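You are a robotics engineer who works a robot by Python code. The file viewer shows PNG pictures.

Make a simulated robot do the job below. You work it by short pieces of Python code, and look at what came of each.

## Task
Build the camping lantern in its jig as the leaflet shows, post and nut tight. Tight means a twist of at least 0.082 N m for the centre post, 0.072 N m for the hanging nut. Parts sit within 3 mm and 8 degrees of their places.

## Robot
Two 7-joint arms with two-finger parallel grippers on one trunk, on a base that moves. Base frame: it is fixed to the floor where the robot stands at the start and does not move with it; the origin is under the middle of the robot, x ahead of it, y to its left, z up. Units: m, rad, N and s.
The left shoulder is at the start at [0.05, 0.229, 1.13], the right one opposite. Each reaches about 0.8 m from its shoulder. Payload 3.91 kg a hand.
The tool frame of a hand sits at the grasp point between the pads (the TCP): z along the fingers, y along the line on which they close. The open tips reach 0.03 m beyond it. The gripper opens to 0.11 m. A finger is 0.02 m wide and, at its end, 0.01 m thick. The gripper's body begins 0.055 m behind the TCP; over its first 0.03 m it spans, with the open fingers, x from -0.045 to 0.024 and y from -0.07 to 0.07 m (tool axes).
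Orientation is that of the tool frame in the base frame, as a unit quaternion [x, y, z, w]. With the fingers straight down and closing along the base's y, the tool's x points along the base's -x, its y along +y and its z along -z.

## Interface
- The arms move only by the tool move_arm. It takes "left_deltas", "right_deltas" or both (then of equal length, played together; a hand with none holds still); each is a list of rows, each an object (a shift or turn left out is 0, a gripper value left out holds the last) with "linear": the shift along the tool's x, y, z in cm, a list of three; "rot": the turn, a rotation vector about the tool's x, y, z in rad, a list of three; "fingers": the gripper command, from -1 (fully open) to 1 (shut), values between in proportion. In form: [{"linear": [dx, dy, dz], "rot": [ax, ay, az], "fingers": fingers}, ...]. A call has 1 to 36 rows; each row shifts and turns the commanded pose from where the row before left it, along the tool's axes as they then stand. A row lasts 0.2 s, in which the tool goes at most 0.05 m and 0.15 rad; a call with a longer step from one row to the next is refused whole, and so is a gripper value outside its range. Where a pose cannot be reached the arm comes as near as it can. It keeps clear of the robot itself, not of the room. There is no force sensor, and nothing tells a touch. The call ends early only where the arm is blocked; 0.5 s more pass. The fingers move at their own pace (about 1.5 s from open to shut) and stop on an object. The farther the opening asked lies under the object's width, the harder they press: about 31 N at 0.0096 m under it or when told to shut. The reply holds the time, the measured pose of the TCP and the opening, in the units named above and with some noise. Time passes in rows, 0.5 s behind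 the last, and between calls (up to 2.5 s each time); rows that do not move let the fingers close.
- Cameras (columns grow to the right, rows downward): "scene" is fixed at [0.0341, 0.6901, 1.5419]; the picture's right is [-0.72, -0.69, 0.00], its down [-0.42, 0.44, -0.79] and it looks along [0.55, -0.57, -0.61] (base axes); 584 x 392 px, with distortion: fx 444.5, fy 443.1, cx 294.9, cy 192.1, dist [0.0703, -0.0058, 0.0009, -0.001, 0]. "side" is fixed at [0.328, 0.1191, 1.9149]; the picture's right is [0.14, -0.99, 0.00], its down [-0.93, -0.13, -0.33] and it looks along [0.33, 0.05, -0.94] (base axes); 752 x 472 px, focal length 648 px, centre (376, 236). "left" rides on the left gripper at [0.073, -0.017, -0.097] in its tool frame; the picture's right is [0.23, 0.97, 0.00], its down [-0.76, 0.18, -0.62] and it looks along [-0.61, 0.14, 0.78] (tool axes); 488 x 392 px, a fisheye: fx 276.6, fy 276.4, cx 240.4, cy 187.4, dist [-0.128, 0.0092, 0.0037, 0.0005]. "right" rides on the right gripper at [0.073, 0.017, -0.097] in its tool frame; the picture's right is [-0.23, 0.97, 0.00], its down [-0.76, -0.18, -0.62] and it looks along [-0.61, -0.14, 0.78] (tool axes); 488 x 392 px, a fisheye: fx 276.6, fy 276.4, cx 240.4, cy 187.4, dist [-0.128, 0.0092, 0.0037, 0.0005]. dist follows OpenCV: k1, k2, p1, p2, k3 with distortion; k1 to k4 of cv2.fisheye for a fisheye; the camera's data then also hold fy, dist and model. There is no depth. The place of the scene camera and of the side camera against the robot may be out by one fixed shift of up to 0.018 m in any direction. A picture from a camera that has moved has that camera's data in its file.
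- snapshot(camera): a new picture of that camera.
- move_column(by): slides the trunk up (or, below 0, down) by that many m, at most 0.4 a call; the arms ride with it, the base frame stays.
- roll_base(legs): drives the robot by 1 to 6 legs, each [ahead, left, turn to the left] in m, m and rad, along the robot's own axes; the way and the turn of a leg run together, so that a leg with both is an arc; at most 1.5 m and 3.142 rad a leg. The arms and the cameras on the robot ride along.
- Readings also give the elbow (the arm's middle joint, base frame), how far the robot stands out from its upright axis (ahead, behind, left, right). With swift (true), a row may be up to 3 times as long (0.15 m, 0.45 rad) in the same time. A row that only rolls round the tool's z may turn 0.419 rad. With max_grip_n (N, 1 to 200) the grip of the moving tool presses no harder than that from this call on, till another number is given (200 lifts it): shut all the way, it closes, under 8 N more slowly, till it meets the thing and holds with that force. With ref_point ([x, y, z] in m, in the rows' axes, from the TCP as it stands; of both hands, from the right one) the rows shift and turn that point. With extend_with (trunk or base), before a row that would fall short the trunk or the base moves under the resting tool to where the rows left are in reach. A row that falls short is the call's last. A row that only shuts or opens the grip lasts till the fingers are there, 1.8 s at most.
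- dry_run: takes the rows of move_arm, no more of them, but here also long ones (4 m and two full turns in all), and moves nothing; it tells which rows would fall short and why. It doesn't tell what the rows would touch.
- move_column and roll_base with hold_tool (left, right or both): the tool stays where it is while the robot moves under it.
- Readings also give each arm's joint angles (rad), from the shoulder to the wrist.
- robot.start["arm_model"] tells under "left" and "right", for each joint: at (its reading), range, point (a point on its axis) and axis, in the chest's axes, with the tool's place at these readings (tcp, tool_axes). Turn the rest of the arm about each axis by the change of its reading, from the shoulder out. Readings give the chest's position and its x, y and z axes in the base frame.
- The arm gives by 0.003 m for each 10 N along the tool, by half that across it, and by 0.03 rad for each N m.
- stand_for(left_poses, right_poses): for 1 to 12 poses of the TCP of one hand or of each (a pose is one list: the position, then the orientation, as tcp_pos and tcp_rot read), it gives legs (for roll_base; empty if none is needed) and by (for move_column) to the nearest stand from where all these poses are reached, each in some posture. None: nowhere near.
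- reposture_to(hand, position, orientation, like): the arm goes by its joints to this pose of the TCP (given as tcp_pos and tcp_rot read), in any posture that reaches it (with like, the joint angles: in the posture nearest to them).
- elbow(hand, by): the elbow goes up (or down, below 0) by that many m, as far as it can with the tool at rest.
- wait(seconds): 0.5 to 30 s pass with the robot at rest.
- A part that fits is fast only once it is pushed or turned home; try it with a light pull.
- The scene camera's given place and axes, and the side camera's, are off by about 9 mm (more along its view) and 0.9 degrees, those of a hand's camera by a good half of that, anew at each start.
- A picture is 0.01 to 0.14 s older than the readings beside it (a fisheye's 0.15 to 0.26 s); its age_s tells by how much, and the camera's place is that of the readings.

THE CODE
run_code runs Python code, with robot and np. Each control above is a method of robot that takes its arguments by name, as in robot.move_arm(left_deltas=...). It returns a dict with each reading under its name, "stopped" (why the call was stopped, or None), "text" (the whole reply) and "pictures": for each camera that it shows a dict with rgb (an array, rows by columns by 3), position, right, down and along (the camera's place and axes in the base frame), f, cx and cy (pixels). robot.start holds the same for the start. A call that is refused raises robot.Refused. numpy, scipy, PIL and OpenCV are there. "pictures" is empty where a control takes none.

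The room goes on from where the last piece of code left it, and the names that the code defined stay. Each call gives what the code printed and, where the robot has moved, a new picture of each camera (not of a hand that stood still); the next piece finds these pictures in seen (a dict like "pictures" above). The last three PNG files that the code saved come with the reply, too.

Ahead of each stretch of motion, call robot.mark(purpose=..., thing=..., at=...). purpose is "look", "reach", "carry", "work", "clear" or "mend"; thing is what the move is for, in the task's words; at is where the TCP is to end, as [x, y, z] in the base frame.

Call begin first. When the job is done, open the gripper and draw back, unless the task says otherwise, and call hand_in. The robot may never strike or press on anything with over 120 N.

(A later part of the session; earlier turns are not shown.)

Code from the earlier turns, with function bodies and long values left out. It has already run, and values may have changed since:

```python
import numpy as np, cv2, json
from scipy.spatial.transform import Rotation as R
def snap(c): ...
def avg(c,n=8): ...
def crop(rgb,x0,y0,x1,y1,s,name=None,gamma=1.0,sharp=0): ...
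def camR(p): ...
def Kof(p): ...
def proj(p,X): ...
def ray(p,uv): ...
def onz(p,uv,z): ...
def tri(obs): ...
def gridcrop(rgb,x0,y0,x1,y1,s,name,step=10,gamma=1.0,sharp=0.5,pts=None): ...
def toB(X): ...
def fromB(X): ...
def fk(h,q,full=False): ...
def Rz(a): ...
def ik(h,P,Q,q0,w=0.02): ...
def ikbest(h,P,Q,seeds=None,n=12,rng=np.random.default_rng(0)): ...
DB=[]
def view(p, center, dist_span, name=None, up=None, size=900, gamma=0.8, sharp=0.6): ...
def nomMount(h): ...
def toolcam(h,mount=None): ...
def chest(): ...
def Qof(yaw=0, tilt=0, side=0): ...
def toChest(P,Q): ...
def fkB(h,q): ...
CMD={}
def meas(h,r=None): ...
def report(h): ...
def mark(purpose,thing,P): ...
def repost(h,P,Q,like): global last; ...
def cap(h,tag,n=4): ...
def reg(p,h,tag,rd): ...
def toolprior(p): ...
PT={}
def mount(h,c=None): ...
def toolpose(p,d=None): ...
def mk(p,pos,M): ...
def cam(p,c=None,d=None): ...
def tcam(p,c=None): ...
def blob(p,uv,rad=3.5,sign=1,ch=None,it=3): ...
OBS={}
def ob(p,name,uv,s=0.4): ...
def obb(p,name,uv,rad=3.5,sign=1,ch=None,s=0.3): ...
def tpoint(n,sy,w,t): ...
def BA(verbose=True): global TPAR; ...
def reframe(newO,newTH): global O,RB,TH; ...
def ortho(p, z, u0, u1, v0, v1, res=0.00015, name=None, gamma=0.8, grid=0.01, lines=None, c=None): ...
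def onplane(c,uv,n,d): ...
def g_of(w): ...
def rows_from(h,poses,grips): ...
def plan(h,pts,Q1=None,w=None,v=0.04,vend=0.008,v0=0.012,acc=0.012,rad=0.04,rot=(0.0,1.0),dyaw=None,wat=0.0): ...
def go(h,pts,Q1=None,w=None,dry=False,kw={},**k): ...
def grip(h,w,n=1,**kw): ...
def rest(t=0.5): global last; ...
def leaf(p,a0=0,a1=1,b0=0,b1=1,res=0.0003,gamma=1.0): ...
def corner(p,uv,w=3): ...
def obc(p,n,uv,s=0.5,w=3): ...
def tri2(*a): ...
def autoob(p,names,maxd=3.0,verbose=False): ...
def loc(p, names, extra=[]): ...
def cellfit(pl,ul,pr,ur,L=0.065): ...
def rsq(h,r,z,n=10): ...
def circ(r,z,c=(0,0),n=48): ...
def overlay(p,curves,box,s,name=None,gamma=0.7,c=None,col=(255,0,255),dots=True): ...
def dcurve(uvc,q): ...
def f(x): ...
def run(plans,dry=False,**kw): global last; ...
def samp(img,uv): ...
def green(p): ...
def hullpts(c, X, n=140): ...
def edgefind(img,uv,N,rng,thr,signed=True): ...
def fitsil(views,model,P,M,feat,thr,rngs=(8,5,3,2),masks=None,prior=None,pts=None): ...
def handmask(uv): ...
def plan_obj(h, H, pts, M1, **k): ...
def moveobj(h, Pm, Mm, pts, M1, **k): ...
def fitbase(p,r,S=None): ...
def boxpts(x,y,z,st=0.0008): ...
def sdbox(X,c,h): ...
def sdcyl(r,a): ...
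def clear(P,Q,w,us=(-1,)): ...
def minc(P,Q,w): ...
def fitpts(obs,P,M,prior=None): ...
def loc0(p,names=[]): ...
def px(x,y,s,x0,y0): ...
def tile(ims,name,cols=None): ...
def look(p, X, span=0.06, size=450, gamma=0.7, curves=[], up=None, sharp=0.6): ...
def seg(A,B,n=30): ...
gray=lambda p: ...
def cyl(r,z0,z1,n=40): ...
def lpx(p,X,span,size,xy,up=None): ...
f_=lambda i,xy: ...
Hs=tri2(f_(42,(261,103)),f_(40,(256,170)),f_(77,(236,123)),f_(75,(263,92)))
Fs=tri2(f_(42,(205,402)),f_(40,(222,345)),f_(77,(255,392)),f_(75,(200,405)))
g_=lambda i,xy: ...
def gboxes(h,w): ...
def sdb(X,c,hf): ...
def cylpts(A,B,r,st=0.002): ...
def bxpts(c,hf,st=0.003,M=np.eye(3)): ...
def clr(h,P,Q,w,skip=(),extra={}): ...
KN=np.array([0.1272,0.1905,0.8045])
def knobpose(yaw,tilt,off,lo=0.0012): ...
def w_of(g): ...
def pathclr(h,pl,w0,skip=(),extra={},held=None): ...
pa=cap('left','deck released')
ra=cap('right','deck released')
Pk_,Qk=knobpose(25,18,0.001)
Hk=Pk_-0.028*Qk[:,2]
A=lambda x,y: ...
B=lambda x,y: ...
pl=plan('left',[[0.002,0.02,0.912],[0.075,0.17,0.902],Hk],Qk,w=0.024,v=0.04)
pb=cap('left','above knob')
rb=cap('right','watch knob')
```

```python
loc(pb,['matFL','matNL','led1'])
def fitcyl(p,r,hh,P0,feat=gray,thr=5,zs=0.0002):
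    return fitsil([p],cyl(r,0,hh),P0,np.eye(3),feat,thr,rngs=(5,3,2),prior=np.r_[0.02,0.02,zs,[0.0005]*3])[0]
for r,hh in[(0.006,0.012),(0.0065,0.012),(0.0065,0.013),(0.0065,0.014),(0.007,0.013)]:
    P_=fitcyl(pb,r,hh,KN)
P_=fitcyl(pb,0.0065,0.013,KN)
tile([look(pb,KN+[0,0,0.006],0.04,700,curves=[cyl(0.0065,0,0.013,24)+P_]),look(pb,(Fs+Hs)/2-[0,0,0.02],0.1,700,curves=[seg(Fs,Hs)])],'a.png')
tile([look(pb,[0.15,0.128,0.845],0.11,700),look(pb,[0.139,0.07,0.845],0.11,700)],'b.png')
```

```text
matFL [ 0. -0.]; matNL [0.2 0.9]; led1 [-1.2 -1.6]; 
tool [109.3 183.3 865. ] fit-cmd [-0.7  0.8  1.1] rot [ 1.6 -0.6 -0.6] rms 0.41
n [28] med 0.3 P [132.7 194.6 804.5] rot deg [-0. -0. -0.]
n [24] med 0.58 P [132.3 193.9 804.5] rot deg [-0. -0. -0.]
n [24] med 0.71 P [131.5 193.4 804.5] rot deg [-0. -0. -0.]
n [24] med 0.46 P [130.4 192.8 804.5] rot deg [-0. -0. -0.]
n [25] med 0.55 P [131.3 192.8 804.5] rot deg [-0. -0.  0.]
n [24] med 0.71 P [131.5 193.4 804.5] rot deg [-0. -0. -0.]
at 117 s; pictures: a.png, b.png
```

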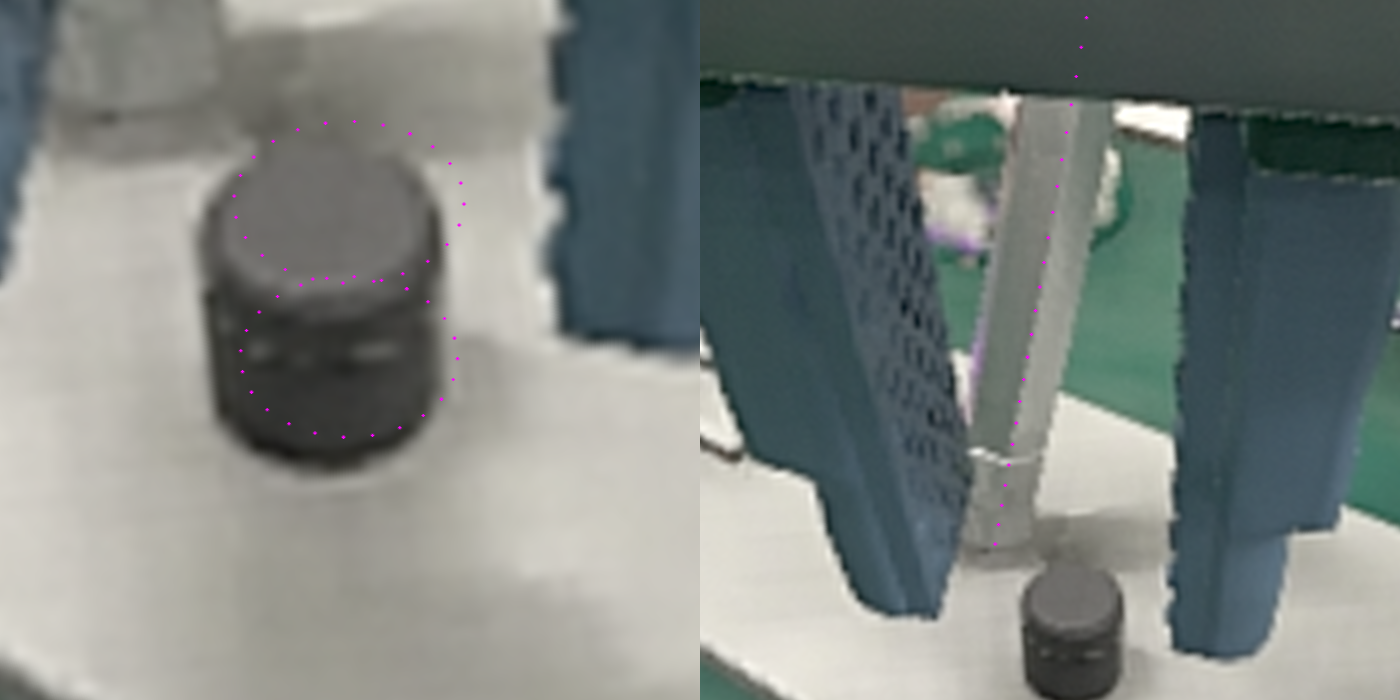

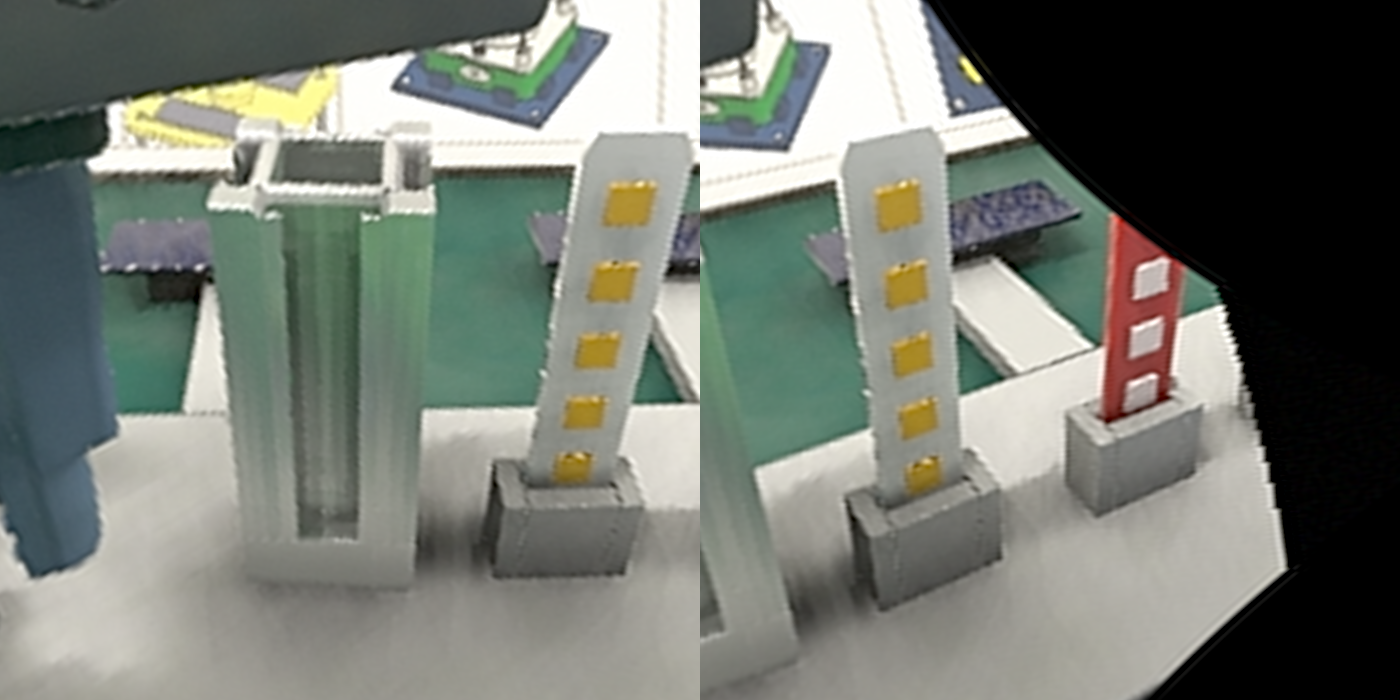

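```python
dark=lambda p:255-gray(p)
for r,hh in[(0.0065,0.012),(0.0065,0.013),(0.007,0.012),(0.007,0.013),(0.007,0.014)]:
    P_=fitcyl(pb,r,hh,KN+[0.001,0.002,0],dark)
vs=[pb]+[DB[i] for i in (13,20,2,42,49,51)]
for r,hh in[(0.0065,0.012),(0.0065,0.013),(0.007,0.012),(0.007,0.013),(0.007,0.014)]:
    P_,M_,D=fitsil(vs,cyl(r,0,hh),KN,np.eye(3),dark,5,rngs=(4,2,1.5),prior=np.r_[0.01,0.01,0.001,[0.001]*3])
P_=fitcyl(pb,0.007,0.013,KN+[0.001,0.002,0],dark)
tile([look(p,KN+[0,0,0.006],0.04,450,curves=[cyl(0.007,0,0.013,24)+P_]) for p in (pb,DB[20],DB[42])],'a.png')
```

```text
n [124] med 0.11 P [123.2 189.6 812.1] rot deg [-0. -0.  0.]
n [124] med 0.15 P [124.7 190.7 809.6] rot deg [-0. -0.  0.]
n [124] med 0.18 P [128.9 193.5 804.6] rot deg [-0. -0. -0.]
n [124] med 0.11 P [129.6 193.9 803.4] rot deg [-0. -0. -0.]
n [124] med 0.14 P [131.4 195.1 800.7] rot deg [-0. -0.  0.]
n [93, 104, 110, 117, 132, 115, 132] med 0.25 P [127.  192.1 806.4] rot deg [ 0.01 -0.01  0.  ]
n [106, 133, 130, 127, 131, 123, 132] med 0.26 P [126.9 192.  806.4] rot deg [ 0.01 -0.01  0.  ]
n [121, 138, 129, 131, 132, 112, 129] med 0.26 P [126.9 192.  807. ] rot deg [-0.   -0.01 -0.  ]
n [102, 136, 130, 133, 132, 114, 130] med 0.23 P [126.9 192.  806.4] rot deg [-0.01 -0.   -0.  ]
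n [82, 126, 119, 123, 128, 117, 122] med 0.26 P [126.9 192.  805.7] rot deg [-0.01 -0.   -0.  ]
n [124] med 0.11 P [129.6 193.9 803.4] rot deg [-0. -0. -0.]
at 117 s; pictures: a.png
```

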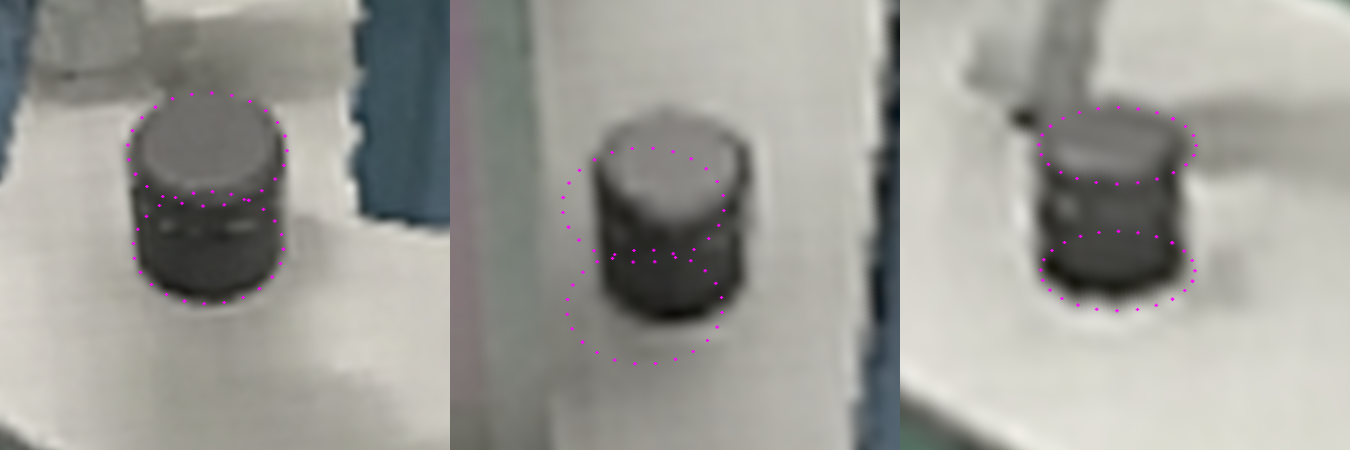

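```python
KN=np.array([0.1269,0.192,0.8045])
Pk_,Qk=knobpose(25,18,0.001,0.0018); print(Pk_,clr('left',Pk_,Qk,0.024)[:3])
e=toolpose(pb)[0]-pb['cmd'][0]
go('left',[Pk_-e],Qk,v=0.012,v0=0.008,vend=0.004)
grip('left',0,1,max_grip_n=20); rest(0.5)
pc=cap('left','knob gripped'); loc(pc,['matFL','matNL'])
crop(pc['rgb'],170,70,330,220,6,'a.png',0.7,0.5)
```

```text
[0.1176 0.1877 0.8379] [(np.float64(8.0), 'post', 'tip'), (np.float64(14.2), 'sink', 'body'), (np.float64(20.4), 'led1', 'body')]
left t 118.5 cmd [0.1183 0.1868 0.8369] meas-cmd mm [-2.1 -1.1  1.3] rot mrad [ 3. -1. -2.] w 0.024 q [1.641, 0.73, -2.04, 1.93, 1.127, -1.201, 1.765] stopped None
left t 119.2 cmd [0.1183 0.1868 0.8369] meas-cmd mm [-2.1 -0.9  1.2] rot mrad [ 6. -1.  5.] w 0.0131 q [1.641, 0.728, -2.04, 1.93, 1.127, -1.204, 1.772] stopped None
matFL [0.6 0.9]; matNL [-0.1  0.7]; 
tool [117.3 186.4 836.7] fit-cmd [-1.1 -0.4 -0.2] rot [ 4.5 -1.   5.3] rms 0.31
at 120 s; pictures: scene, left, side, a.png
```

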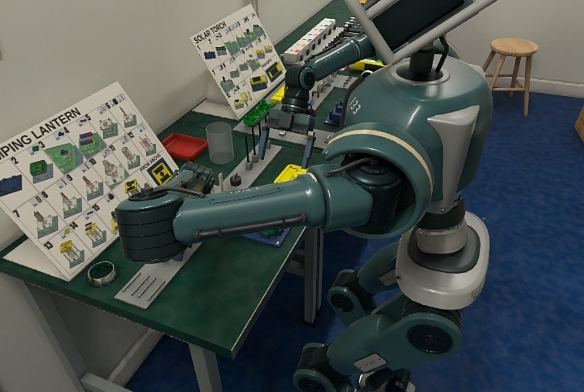

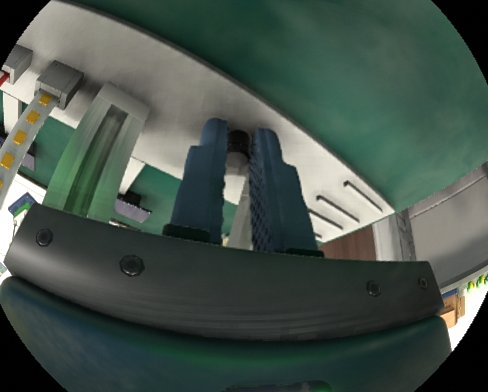

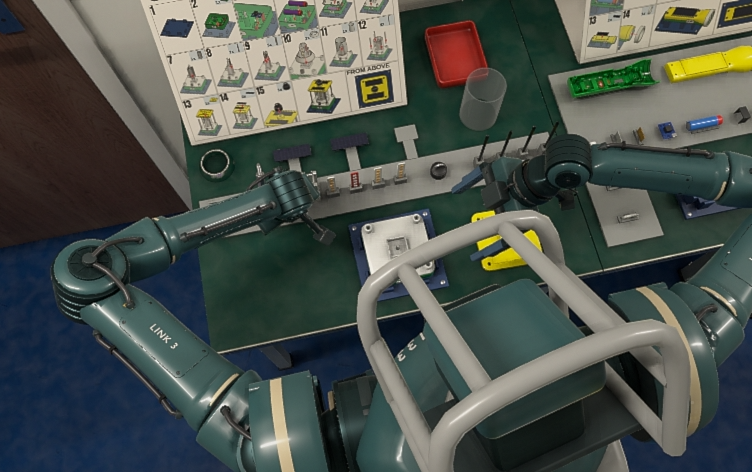

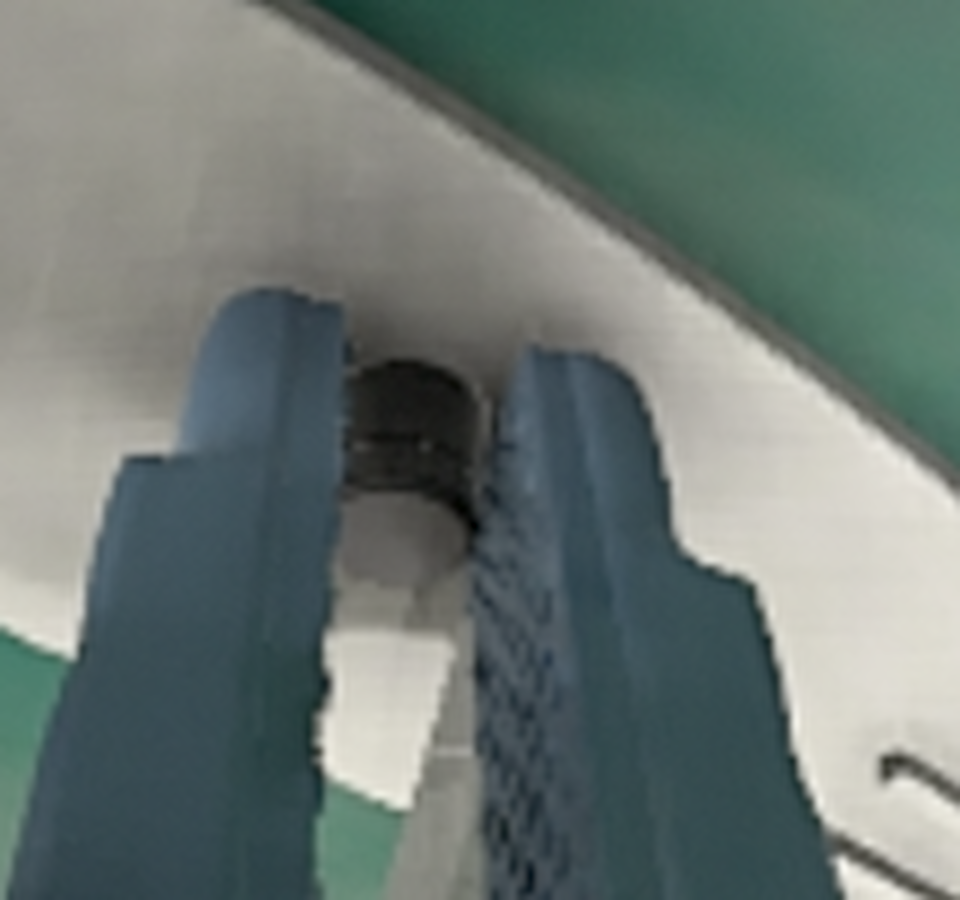

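```python
Pt,Qt=toolpose(pc)
K0=np.array([0.1269,0.192,0.8055]); Lk=Qt.T@(K0-Pt); print(Lk*1e3)
Lk[1]=0; K1=Pt+Qt@Lk
tile([look(pc,K0+[0,0,0.006],0.04,700,curves=[cyl(0.007,0,0.013,24)+K1]),look(pb,K0+[0,0,0.006],0.04,700,curves=[cyl(0.007,0,0.013,24)+K0])],'a.png')
Hknob=(Lk,Qt.T@np.eye(3))
```

```text
[-0.7926  0.806  33.0981]
at 120 s; pictures: a.png
```

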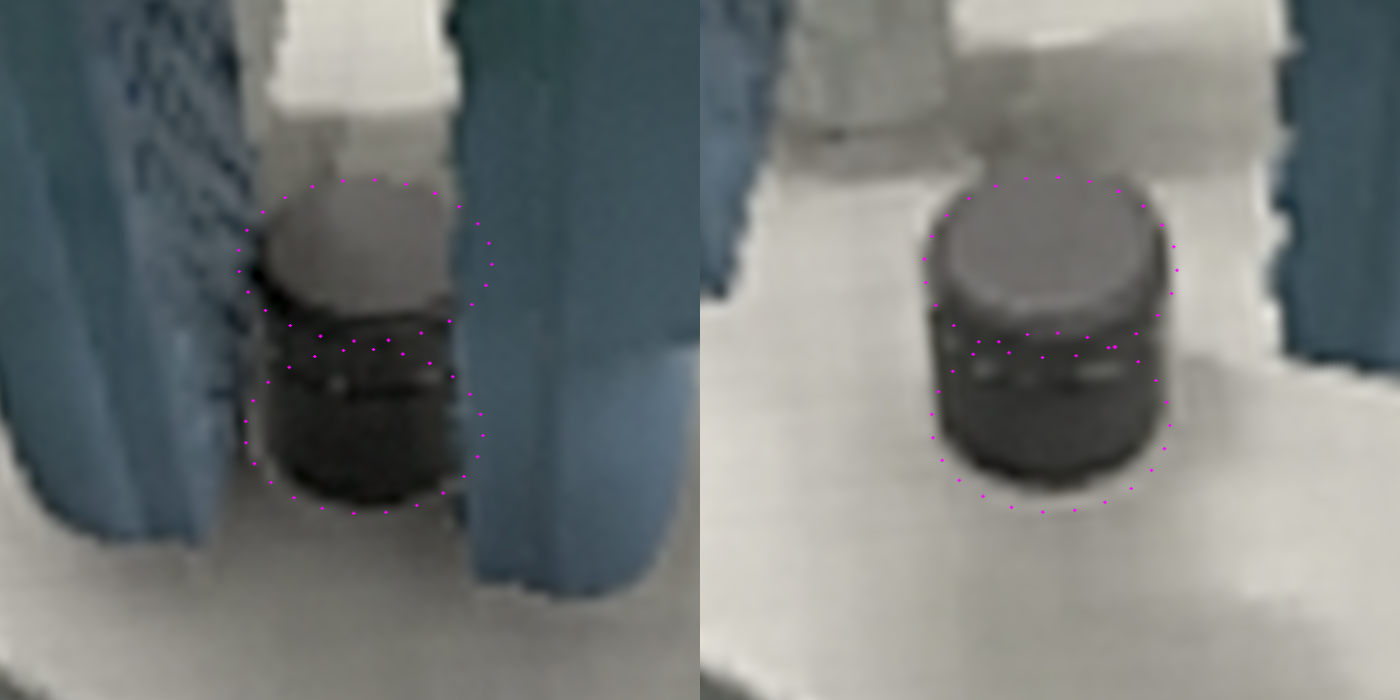

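```python
P0,Q0=CMD['left']; off=Q0@Lk   # knob bottom from the TCP
tgt=np.array([-0.0443,0.0024,0.8570])-off-np.array([0.0003,0.0005,0.0008])
mark('carry','black knob',tgt-[0,0,0.013])
pl=plan('left',[P0+[0,0,0.014],P0+[-0.03,-0.012,0.065],tgt+[0.004,0.03,0.025],tgt+[0,0,0.012],tgt],Q0,v=0.04,v0=0.006,vend=0.004,rad=0.02)
print(len(pl[0]),pathclr('left',pl,0.014)); print(np.round(np.array([p for p,q in pl[0]]),3))
run({'left':pl}); rest(0.5)
pd_=cap('left','knob over pin'); rd_=cap('right','knob over pin')
loc(pd_,['jigNL','jigNR','sNR','sNL','topNL','topC']); loc(rd_,['jigNR','jigFR','sNR'])
Pt,Qt=toolpose(pd_); Kb=Pt+Qt@Lk; print(Kb*1e3)
cur=[cyl(0.007,0,0.013,24)@(Qt@Hknob[1]).T+Kb,seg(PT['pin']*[1,1,0]+[0,0,0.844],PT['pin'],6)]
tile([look(p,PT['pin']+[0,0,0.004],0.05,700,gamma=0.9,curves=cur) for p in(pd_,rd_)],'a.png')
```

```text
11 [(10.2, 'post', 'tip', [0.117, 0.186, 0.848]), (23.1, 'led1', 'body', [0.117, 0.186, 0.848]), (23.6, 'sink', 'body', [0.117, 0.186, 0.848]), (57.4, 'led2', 'body', [0.117, 0.186, 0.848])]
[[ 0.117  0.186  0.848]
 [ 0.109  0.183  0.867]
 [ 0.092  0.175  0.894]
 [ 0.066  0.151  0.904]
 [ 0.04   0.124  0.906]
 [ 0.014  0.096  0.908]
 [-0.012  0.069  0.909]
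 [-0.037  0.041  0.911]
 [-0.052  0.015  0.907]
 [-0.054 -0.001  0.896]
 [-0.055 -0.003  0.887]]
left t 122.3 cmd [-0.0546 -0.0027  0.8874] meas-cmd mm [-1.6 -0.7  2.6] rot mrad [ 2. -3.  2.] w 0.013 q [1.67, 0.11, -1.864, 2.206, 1.3, -1.548, 2.552] stopped None
jigNL [-0.8 -0.3]; jigNR [-0.4  0.7]; sNR [-0.  0.]; sNL [ 0. -0.]; topC [0.2 1.5]; 
tool [-55.6  -2.9 889.1] fit-cmd [-1.  -0.2  1.7] rot [ 2.9 -2.   2.2] rms 0.36
jigNR [-0.4 -0.1]; jigFR [ 0.1 -0.3]; sNR [0. 0.]; 
tool [  -0.7 -127.4  930. ] fit-cmd [-0.7  0.6  0. ] rot [-1.6 -1.5  4.4] rms 0.18
[-45.5965   1.8064 857.8967]
at 123 s; pictures: scene, left, side, a.png
```

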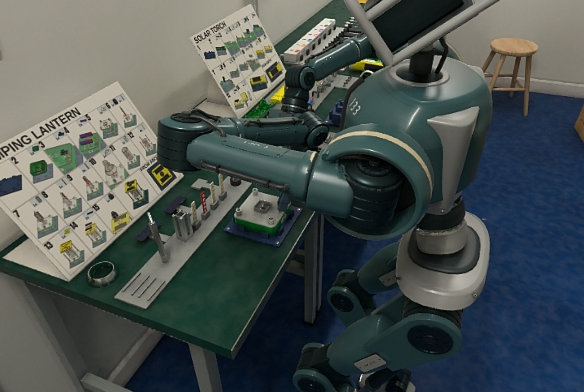

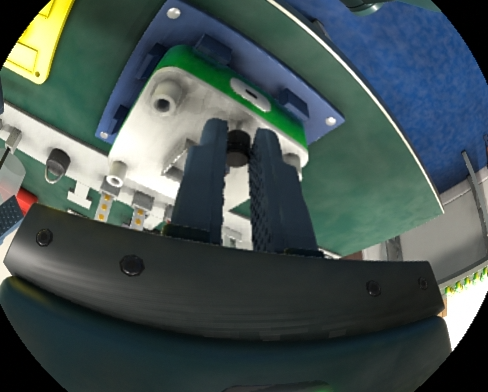

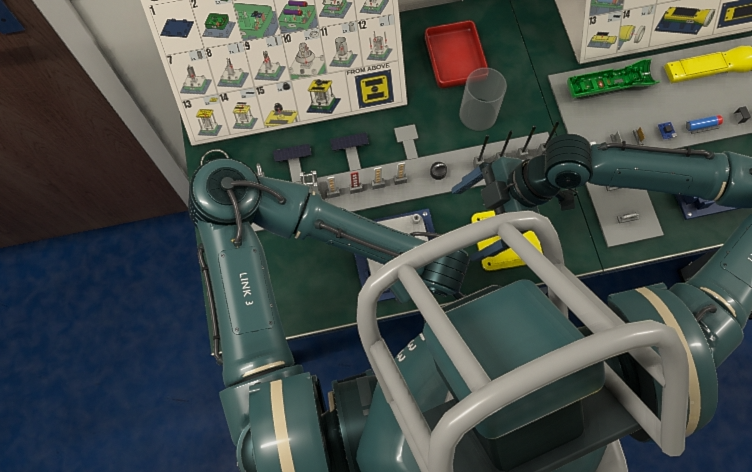

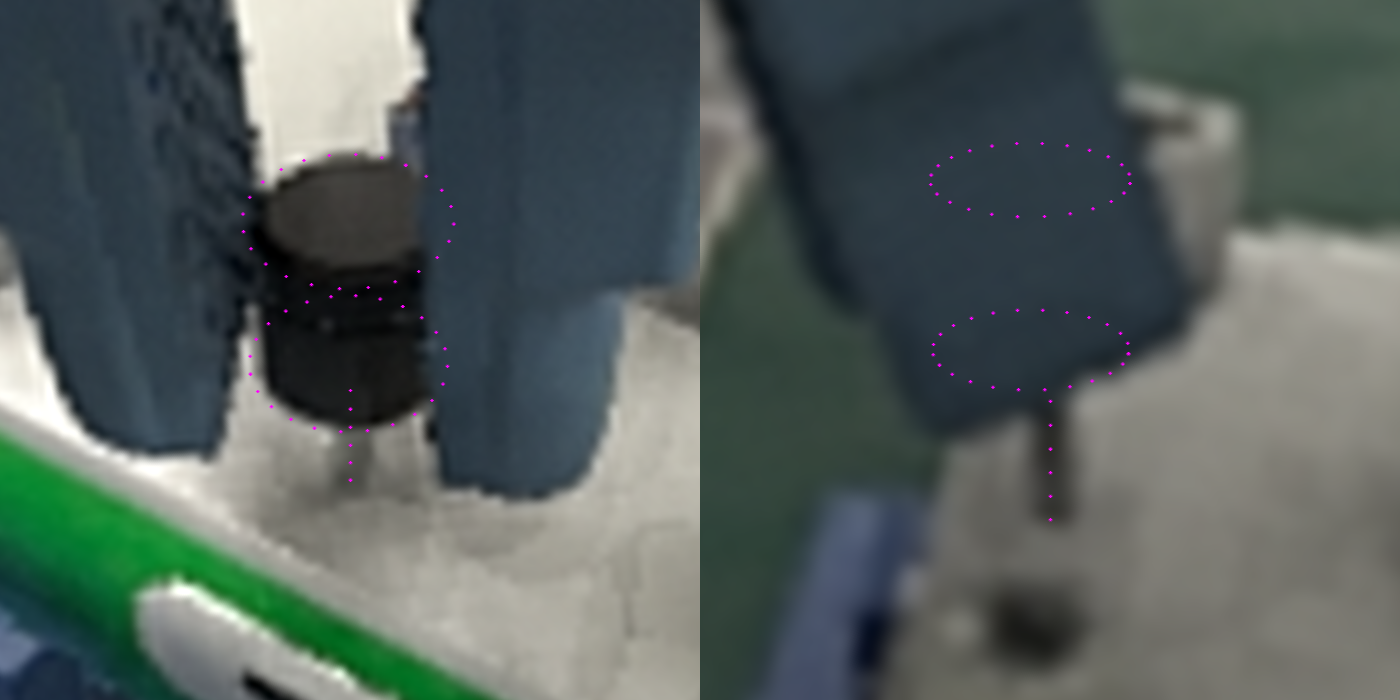

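```python
P0,Q0=CMD['left']
go('left',[P0+[0.0013,0.0006,-0.002],P0+[0.0013,0.0006,-0.0095]],Q0,v=0.003,v0=0.003,vend=0.002,rad=0.001)
rest(0.5)
pe=cap('left','knob on pin'); re_=cap('right','knob on pin')
loc(pe,['jigNL','jigNR','sNR','topNL','topC']); loc(re_,['jigNR','jigFR','sNR'])
Pt,Qt=toolpose(pe); Kb=Pt+Qt@Lk; print(Kb*1e3)
cur=[cyl(0.007,0,0.013,24)@(Qt@Hknob[1]).T+Kb,seg(PT['pin']*[1,1,0]+[0,0,0.844],PT['pin'],6)]
tile([look(p,PT['pin']+[0,0,0.004],0.05,700,gamma=0.9,curves=cur) for p in(pe,re_)],'a.png')
```

```text
left t 123.9 cmd [-0.0533 -0.0021  0.8779] meas-cmd mm [-1.  -0.4  0.5] rot mrad [ 2. -3.  2.] w 0.013 q [1.646, 0.105, -1.906, 2.19, 1.257, -1.524, 2.555] stopped None
jigNL [-0.7 -0.2]; jigNR [-0.6  0.8]; sNR [-0. -0.]; 
tool [-53.9  -2.3 878.5] fit-cmd [-0.6 -0.1  0.6] rot [ 1.9 -2.7  3.7] rms 0.25
jigNR [-0.7 -0.4]; jigFR [-0.1 -0.3]; sNR [0. 0.]; 
tool [  -0.8 -127.3  930.1] fit-cmd [-0.8  0.7  0.1] rot [-2.3 -2.   4.3] rms 0.26
[-43.854    2.4677 847.2896]
at 124 s; pictures: scene, left, side, a.png
```

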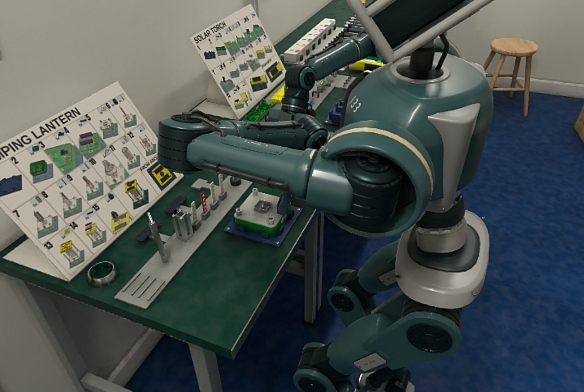

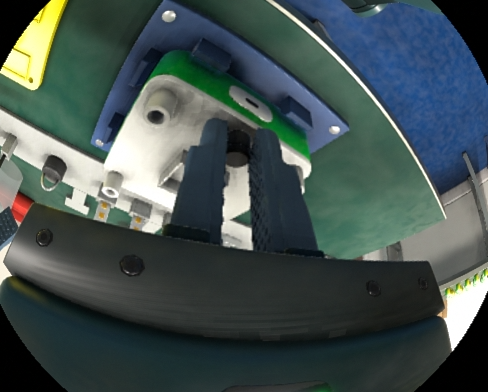

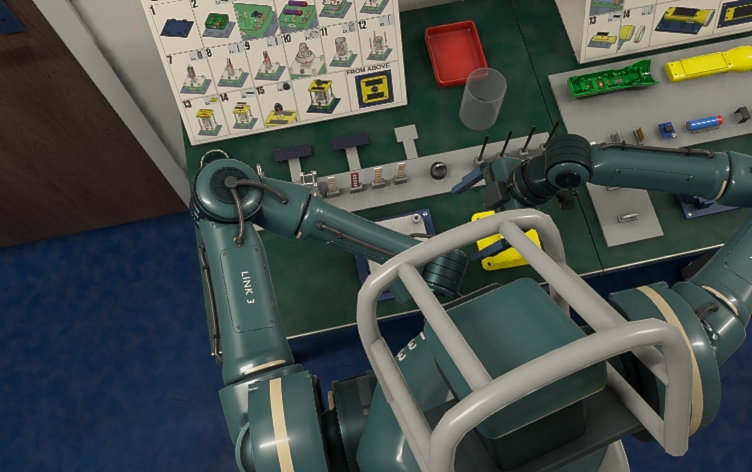

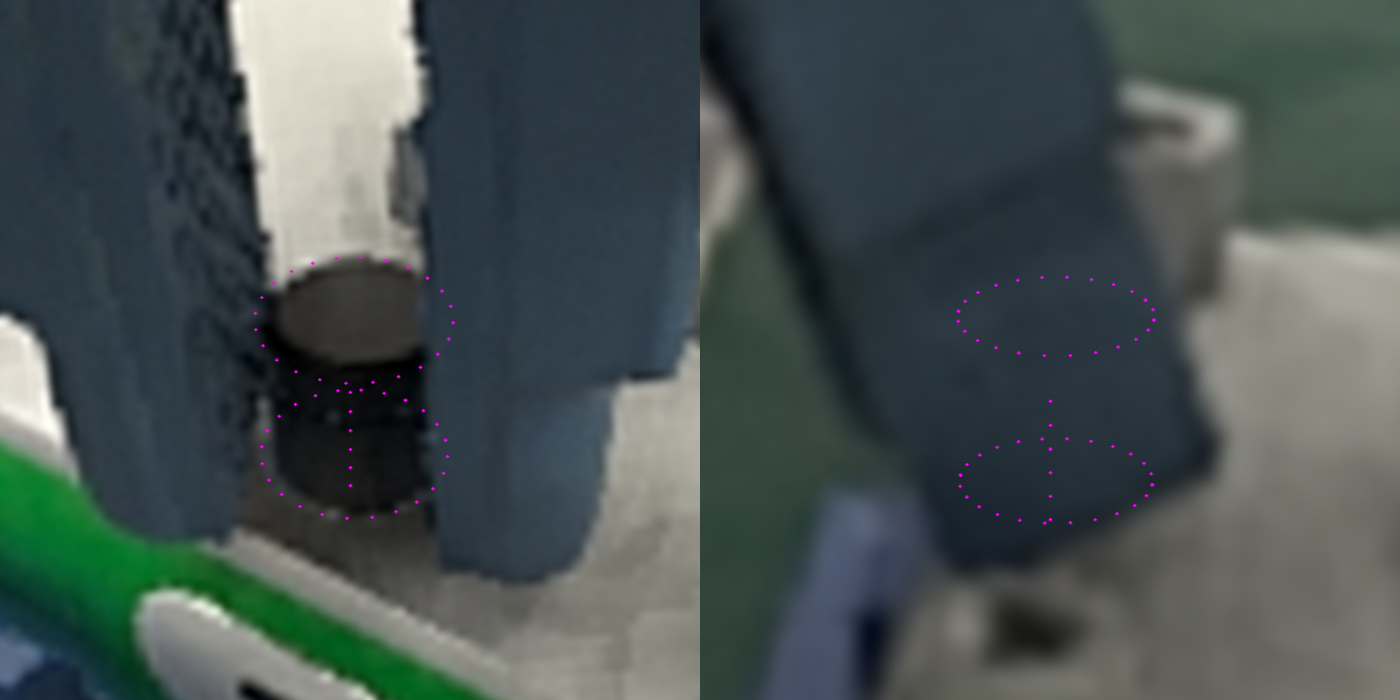

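```python
P0,Q0=CMD['left']
mark('work','black knob',P0+[0,0,-0.0063])
go('left',[P0+[-0.0002,0,-0.0063]],Q0,v=0.003,v0=0.003,vend=0.002)
rest(0.5)
pe=cap('left','knob pressed'); re_=cap('right','knob pressed')
loc(pe,['jigNL','jigNR','sNR','topNL','topC'])
Pt,Qt=toolpose(pe); Kb=Pt+Qt@Lk; print(Kb*1e3)
cur=[cyl(0.007,0,0.013,24)@(Qt@Hknob[1]).T+Kb,seg(PT['pin']*[1,1,0]+[0,0,0.844],PT['pin'],6)]
tile([look(p,PT['pin']+[0,0,0.004],0.05,700,gamma=0.6,curves=cur) for p in(pe,re_)],'a.png')
```

```text
left t 125.2 cmd [-0.0535 -0.0021  0.8716] meas-cmd mm [-0.9 -0.9  3.9] rot mrad [ 2. -9.  3.] w 0.013 q [1.637, 0.099, -1.915, 2.185, 1.244, -1.525, 2.56] stopped None
jigNL [-0.7 -1. ]; jigNR [-0.3  0.1]; sNR [0. 0.]; 
tool [-54.3  -2.9 875.3] fit-cmd [-0.9 -0.8  3.7] rot [ 3.4 -7.9  3.4] rms 0.31
[-44.1531   1.8358 844.2103]
at 126 s; pictures: scene, left, side, a.png
```

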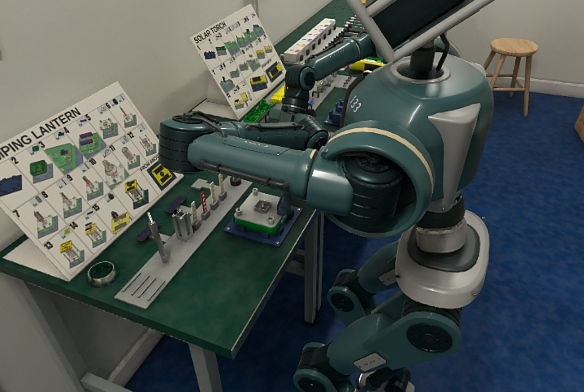

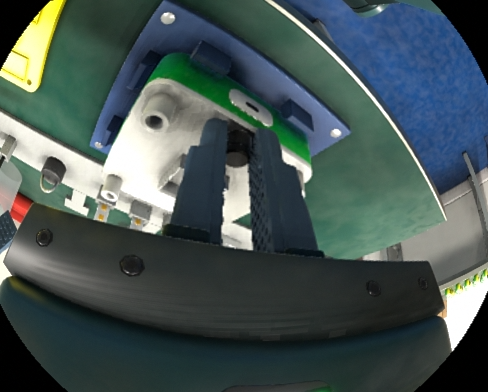

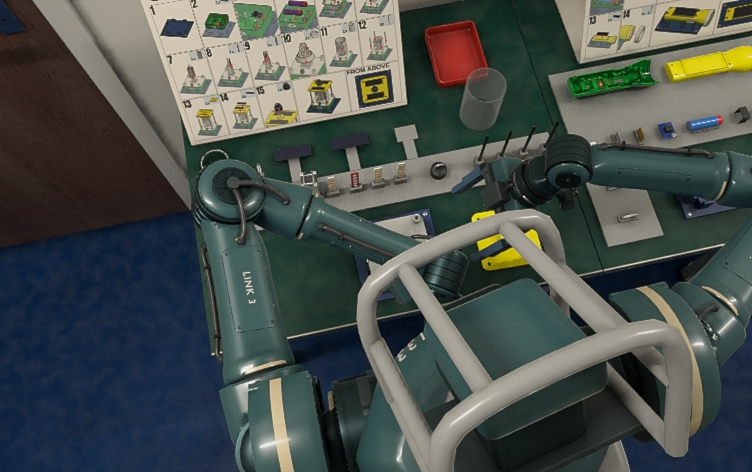

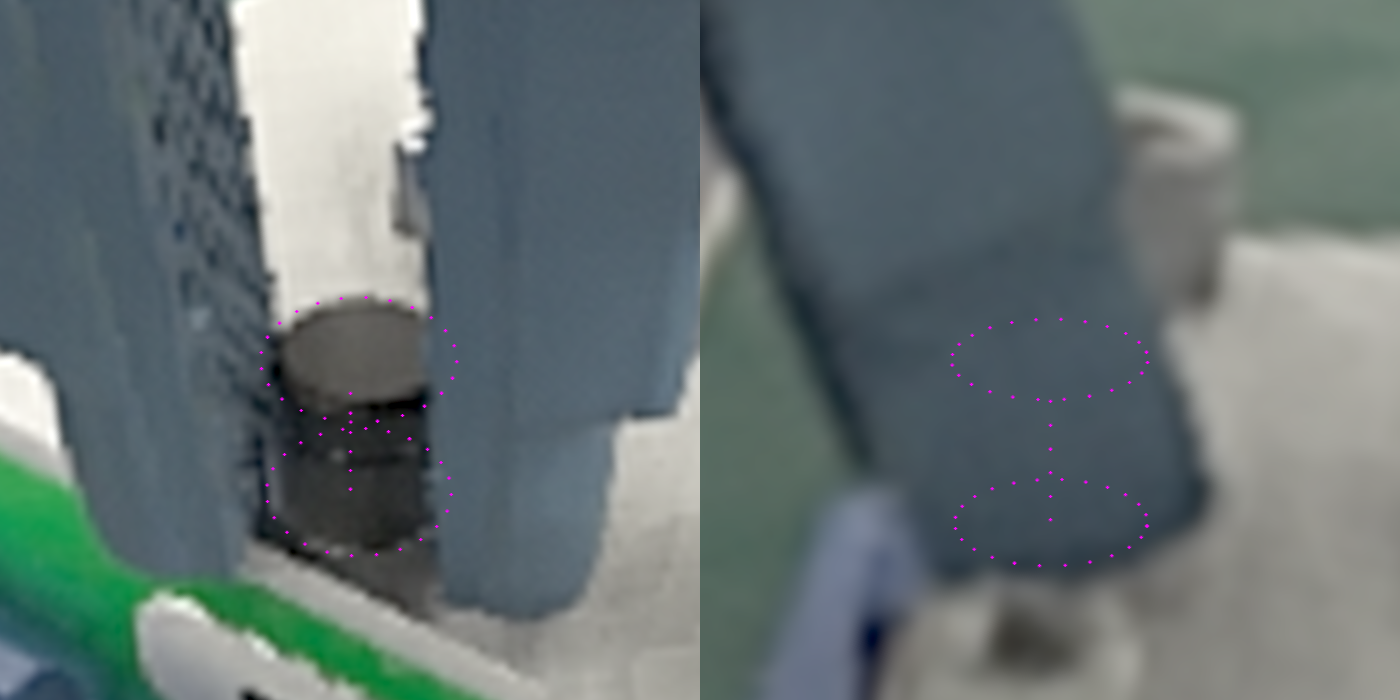

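```python
P0,Q0=CMD['left']
mark('clear','black knob',P0+[0,0,0.028])
run({'left':([(P0+[0,0,0.002],Q0),(P0+[0,0,0.003],Q0),(P0+[0,0,0.004],Q0),(P0+[0,0,0.010],Q0),(P0+[0,0,0.020],Q0),(P0+[0,0,0.028],Q0)],[g_of(0.03)]*6)},max_grip_n=200)
rest(0.5)
pf=cap('left','knob released'); rf=cap('right','knob released')
loc(pf,['jigNL','jigNR','sNR','topNL','topC']); loc(rf,['jigNR','jigFR','sNR'])
Kd=np.array([-0.0443,0.0024,0.8445])
P_,M_,D=fitsil([pf,rf],cyl(0.0068,0,0.0125),Kd,np.eye(3),dark,5,rngs=(4,2,1.5),prior=np.r_[0.01,0.01,0.003,[0.001]*3])
tile([look(p,PT['pin']+[0,0,0.0],0.05,700,gamma=0.8,curves=[cyl(0.0068,0,0.0125,24)+Kd]) for p in(pf,rf)],'a.png')
ax=(Hs-Fs)/np.linalg.norm(Hs-Fs)
tile([look(p,Fs+ax*0.035,0.07,460,gamma=1.0,up=ax) for p in(pb,DB[42],DB[51])],'b.png')
```

```text
left t 127.4 cmd [-0.0535 -0.0021  0.8996] meas-cmd mm [-0.8 -0.3  0.5] rot mrad [-0. -1.  2.] w 0.0302 q [1.677, 0.12, -1.848, 2.208, 1.314, -1.553, 2.539] stopped None
jigNL [-0.6  0.2]; sNR [-0.  0.]; topC [-1.6 -0.2]; 
tool [-53.6  -2.  899.9] fit-cmd [-0.2  0.1  0.3] rot [ 0.2 -1.4  5.5] rms 0.53
jigNR [-0.5 -0.2]; jigFR [ 0.1 -0.3]; sNR [-0.  0.]; 
tool [  -0.7 -127.3  930.1] fit-cmd [-0.7  0.7  0.1] rot [-1.6 -1.5  4.3] rms 0.19
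n [140, 109] med 0.14 P [-44.5   0.5 845.4] rot deg [ 0. -0.  0.]
at 128 s; pictures: scene, left, side, a.png, b.png
```

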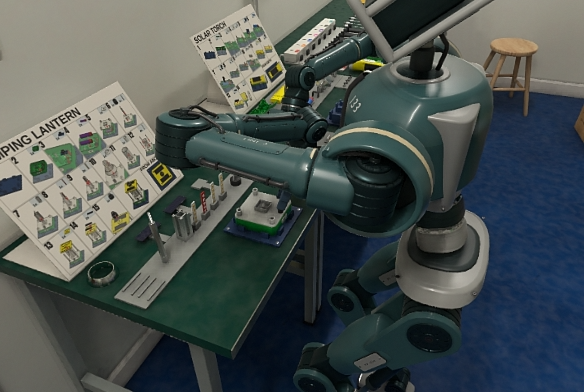

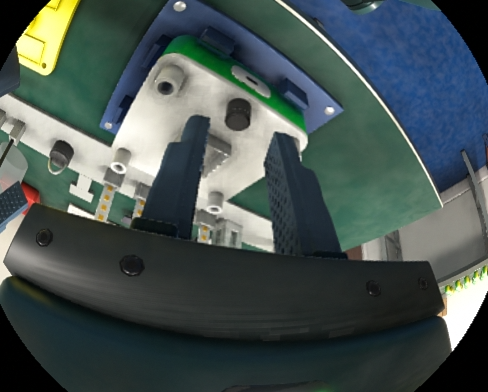

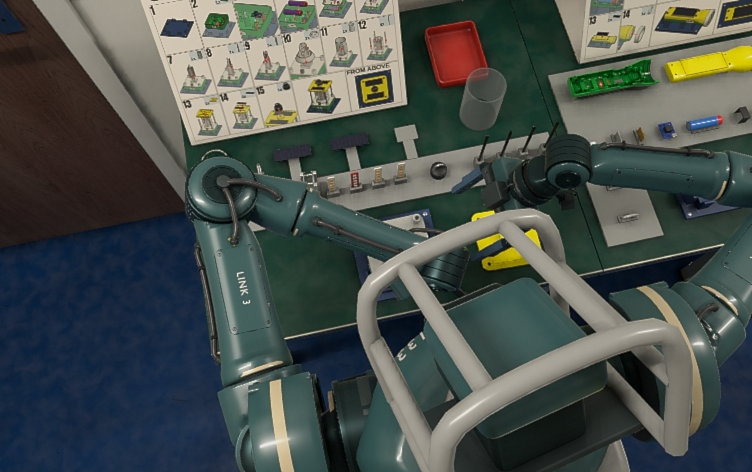

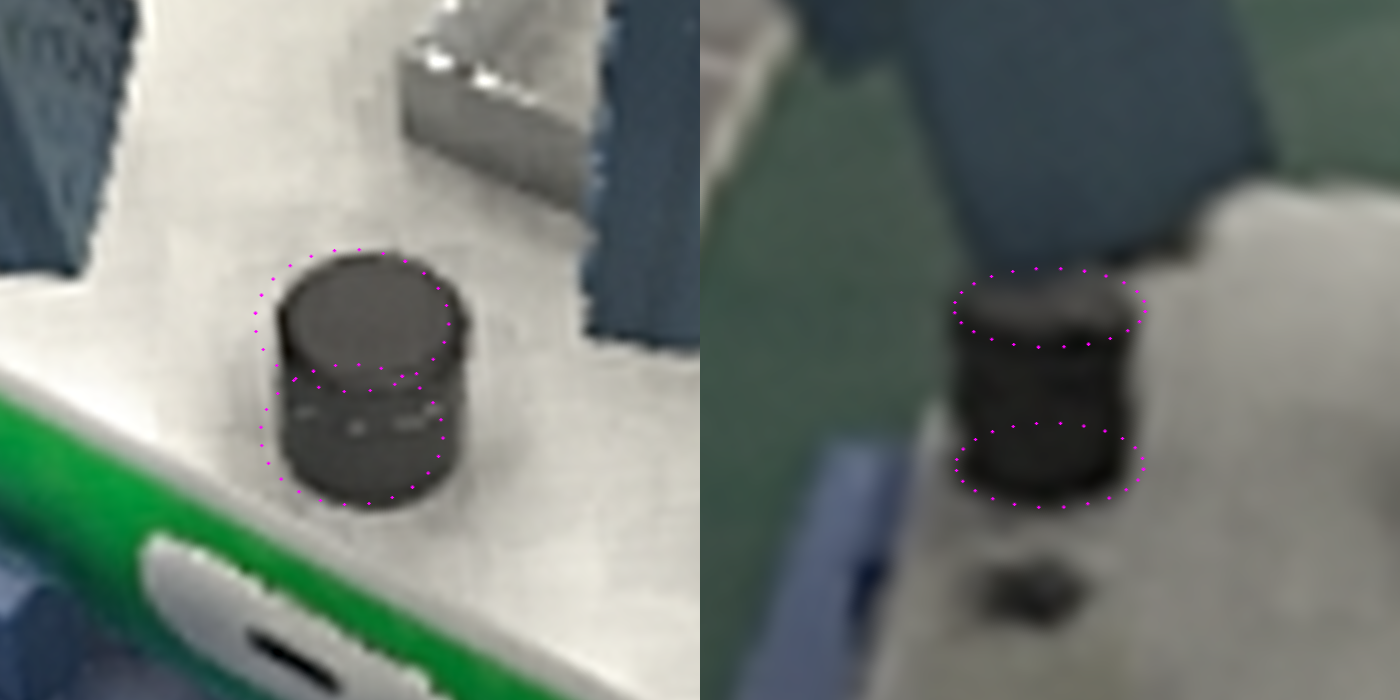

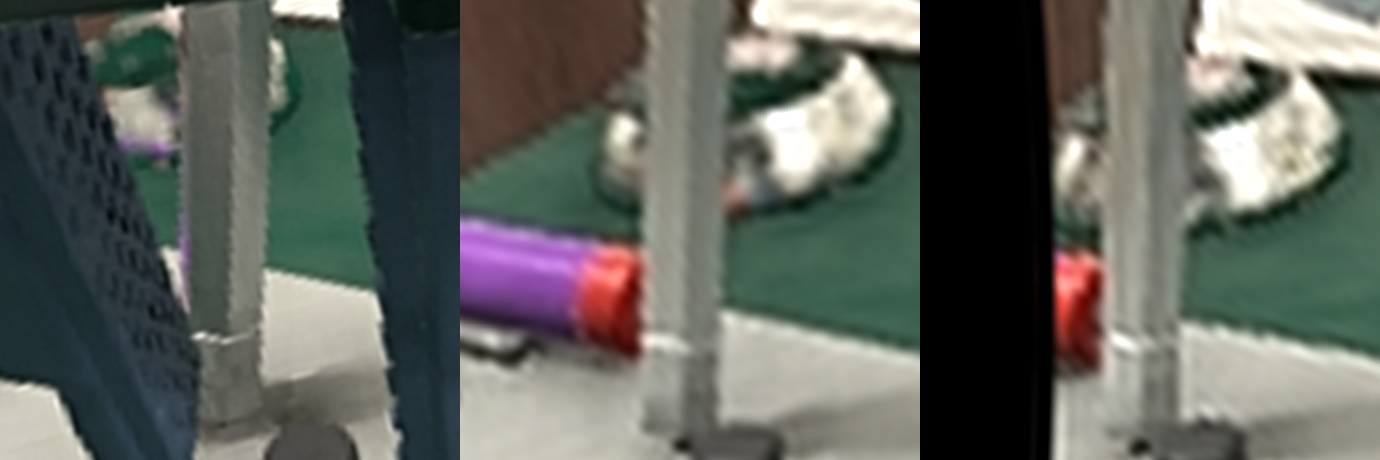

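```python
for k in list(OBS):
    if k[1] in('sNR','sNL'): del OBS[k]
loc(pf,['jigNL','jigNR','jigFR','topNL']); loc(rf,['jigNR','jigFR'])
PT['sFR']=np.array([0.0452,-0.0401,0.858]); PT['sFL']=np.array([0.0454,0.0460,0.858])
cur=[circ(0.0033,0.858,PT[n][:2],12) for n in('sNR','sNL','sFR','sFL')]+[circ(0.002,PT[n][2],PT[n][:2],8) for n in('jigNR','jigNL','jigFR')]
overlay(pf,cur,(90,0,350,230),4,'a.png',1.0)
overlay(rf,cur,(150,30,350,200),5,'b.png',1.0)
P_,M_,D=fitsil([pf,rf],cyl(0.0068,0,0.0125),Kd,np.eye(3),dark,5,rngs=(4,2,1.5),prior=np.r_[0.01,0.01,0.003,[0.001]*3])
```

```text
jigNL [-0.4  0.2]; jigFR [0.3 1. ]; 
tool [-53.8  -2.  899.7] fit-cmd [-0.3  0.2  0.1] rot [-0.1 -1.1  4.9] rms 0.56
jigNR [-0.3 -0.1]; jigFR [ 0.2 -0.1]; 
tool [  -0.7 -127.4  930.1] fit-cmd [-0.7  0.6  0.1] rot [-1.5 -1.4  4.3] rms 0.18
n [140, 112] med 0.15 P [-44.6   0.6 845.2] rot deg [-0.  0.  0.]
at 128 s; pictures: a.png, b.png
```

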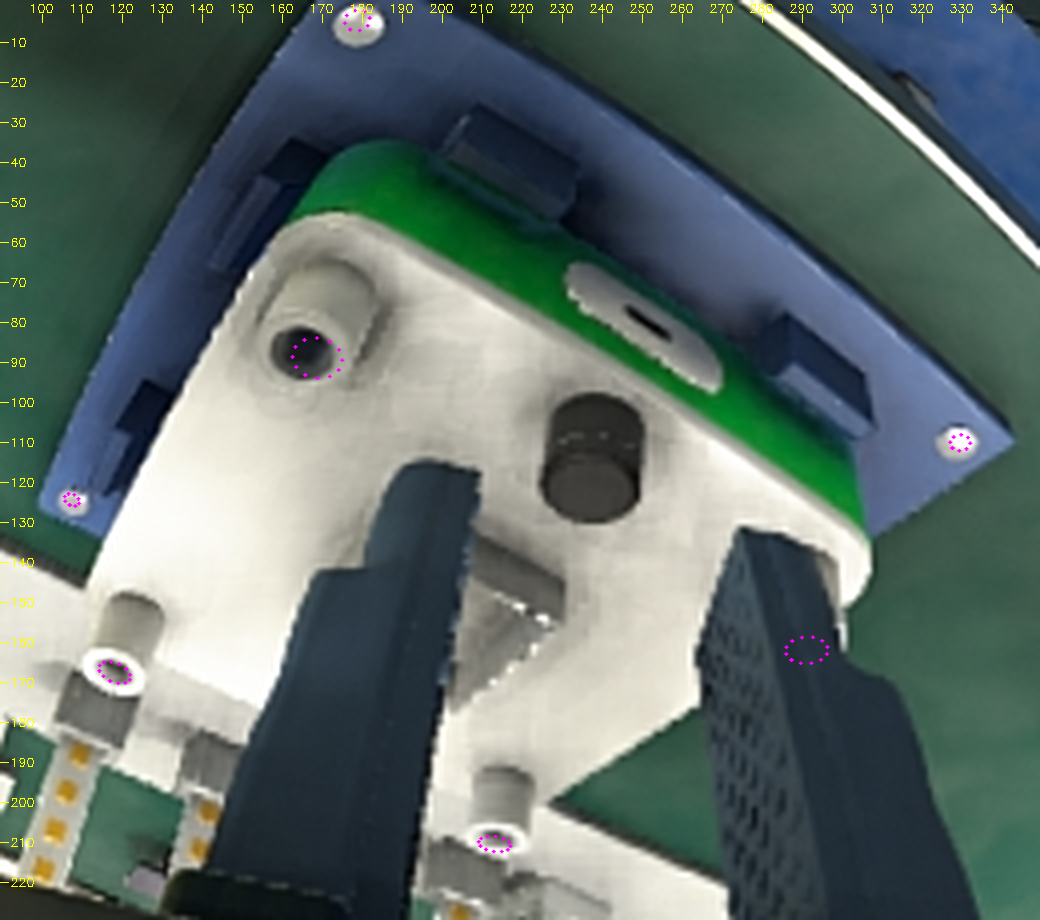

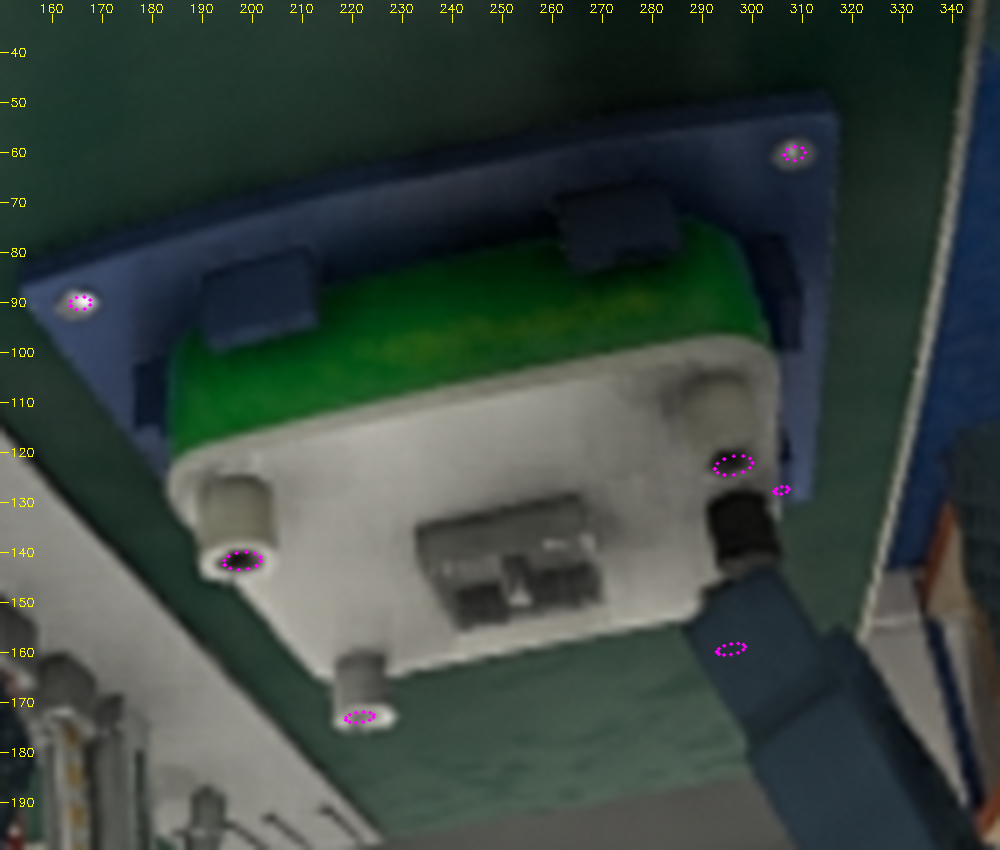

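```python
c=cam(pb); X=Fs+ax*0.04; tc=c['position']-X; tc-=ax*(tc@ax); tc/=np.linalg.norm(tc); left=np.cross(ax,-tc)
th=np.radians(20.6); nB=np.cos(th)*tc+np.sin(th)*left
ns=[R.from_rotvec(ax*np.radians(60*k)).apply(nB) for k in range(6)]
print([round(float(np.degrees(np.arctan2(n[1],n[0]))),1) for n in ns])
def hexpts(z0,z1,n=30,s=0.00693):
    return [np.array([[s*np.cos(np.radians(30+60*k)),s*np.sin(np.radians(30+60*k)),z] for z in np.linspace(z0,z1,n)]) for k in range(6)]
Mp=np.c_[nB,np.cross(ax,nB),ax]
cur=[h@Mp.T+Fs for h in hexpts(0,0.105,22)]
tile([look(p,Fs+ax*0.045,0.10,460,gamma=1.0,up=ax,curves=cur) for p in(pb,DB[42],rf)]+[look(p,Fs+ax*0.1,0.07,460,gamma=1.0,up=ax,curves=cur) for p in(DB[40],DB[77],rb)],'a.png',3)
```

```text
[-169.0, -109.6, -49.9, 11.0, 70.4, 130.1]
at 128 s; pictures: a.png
```

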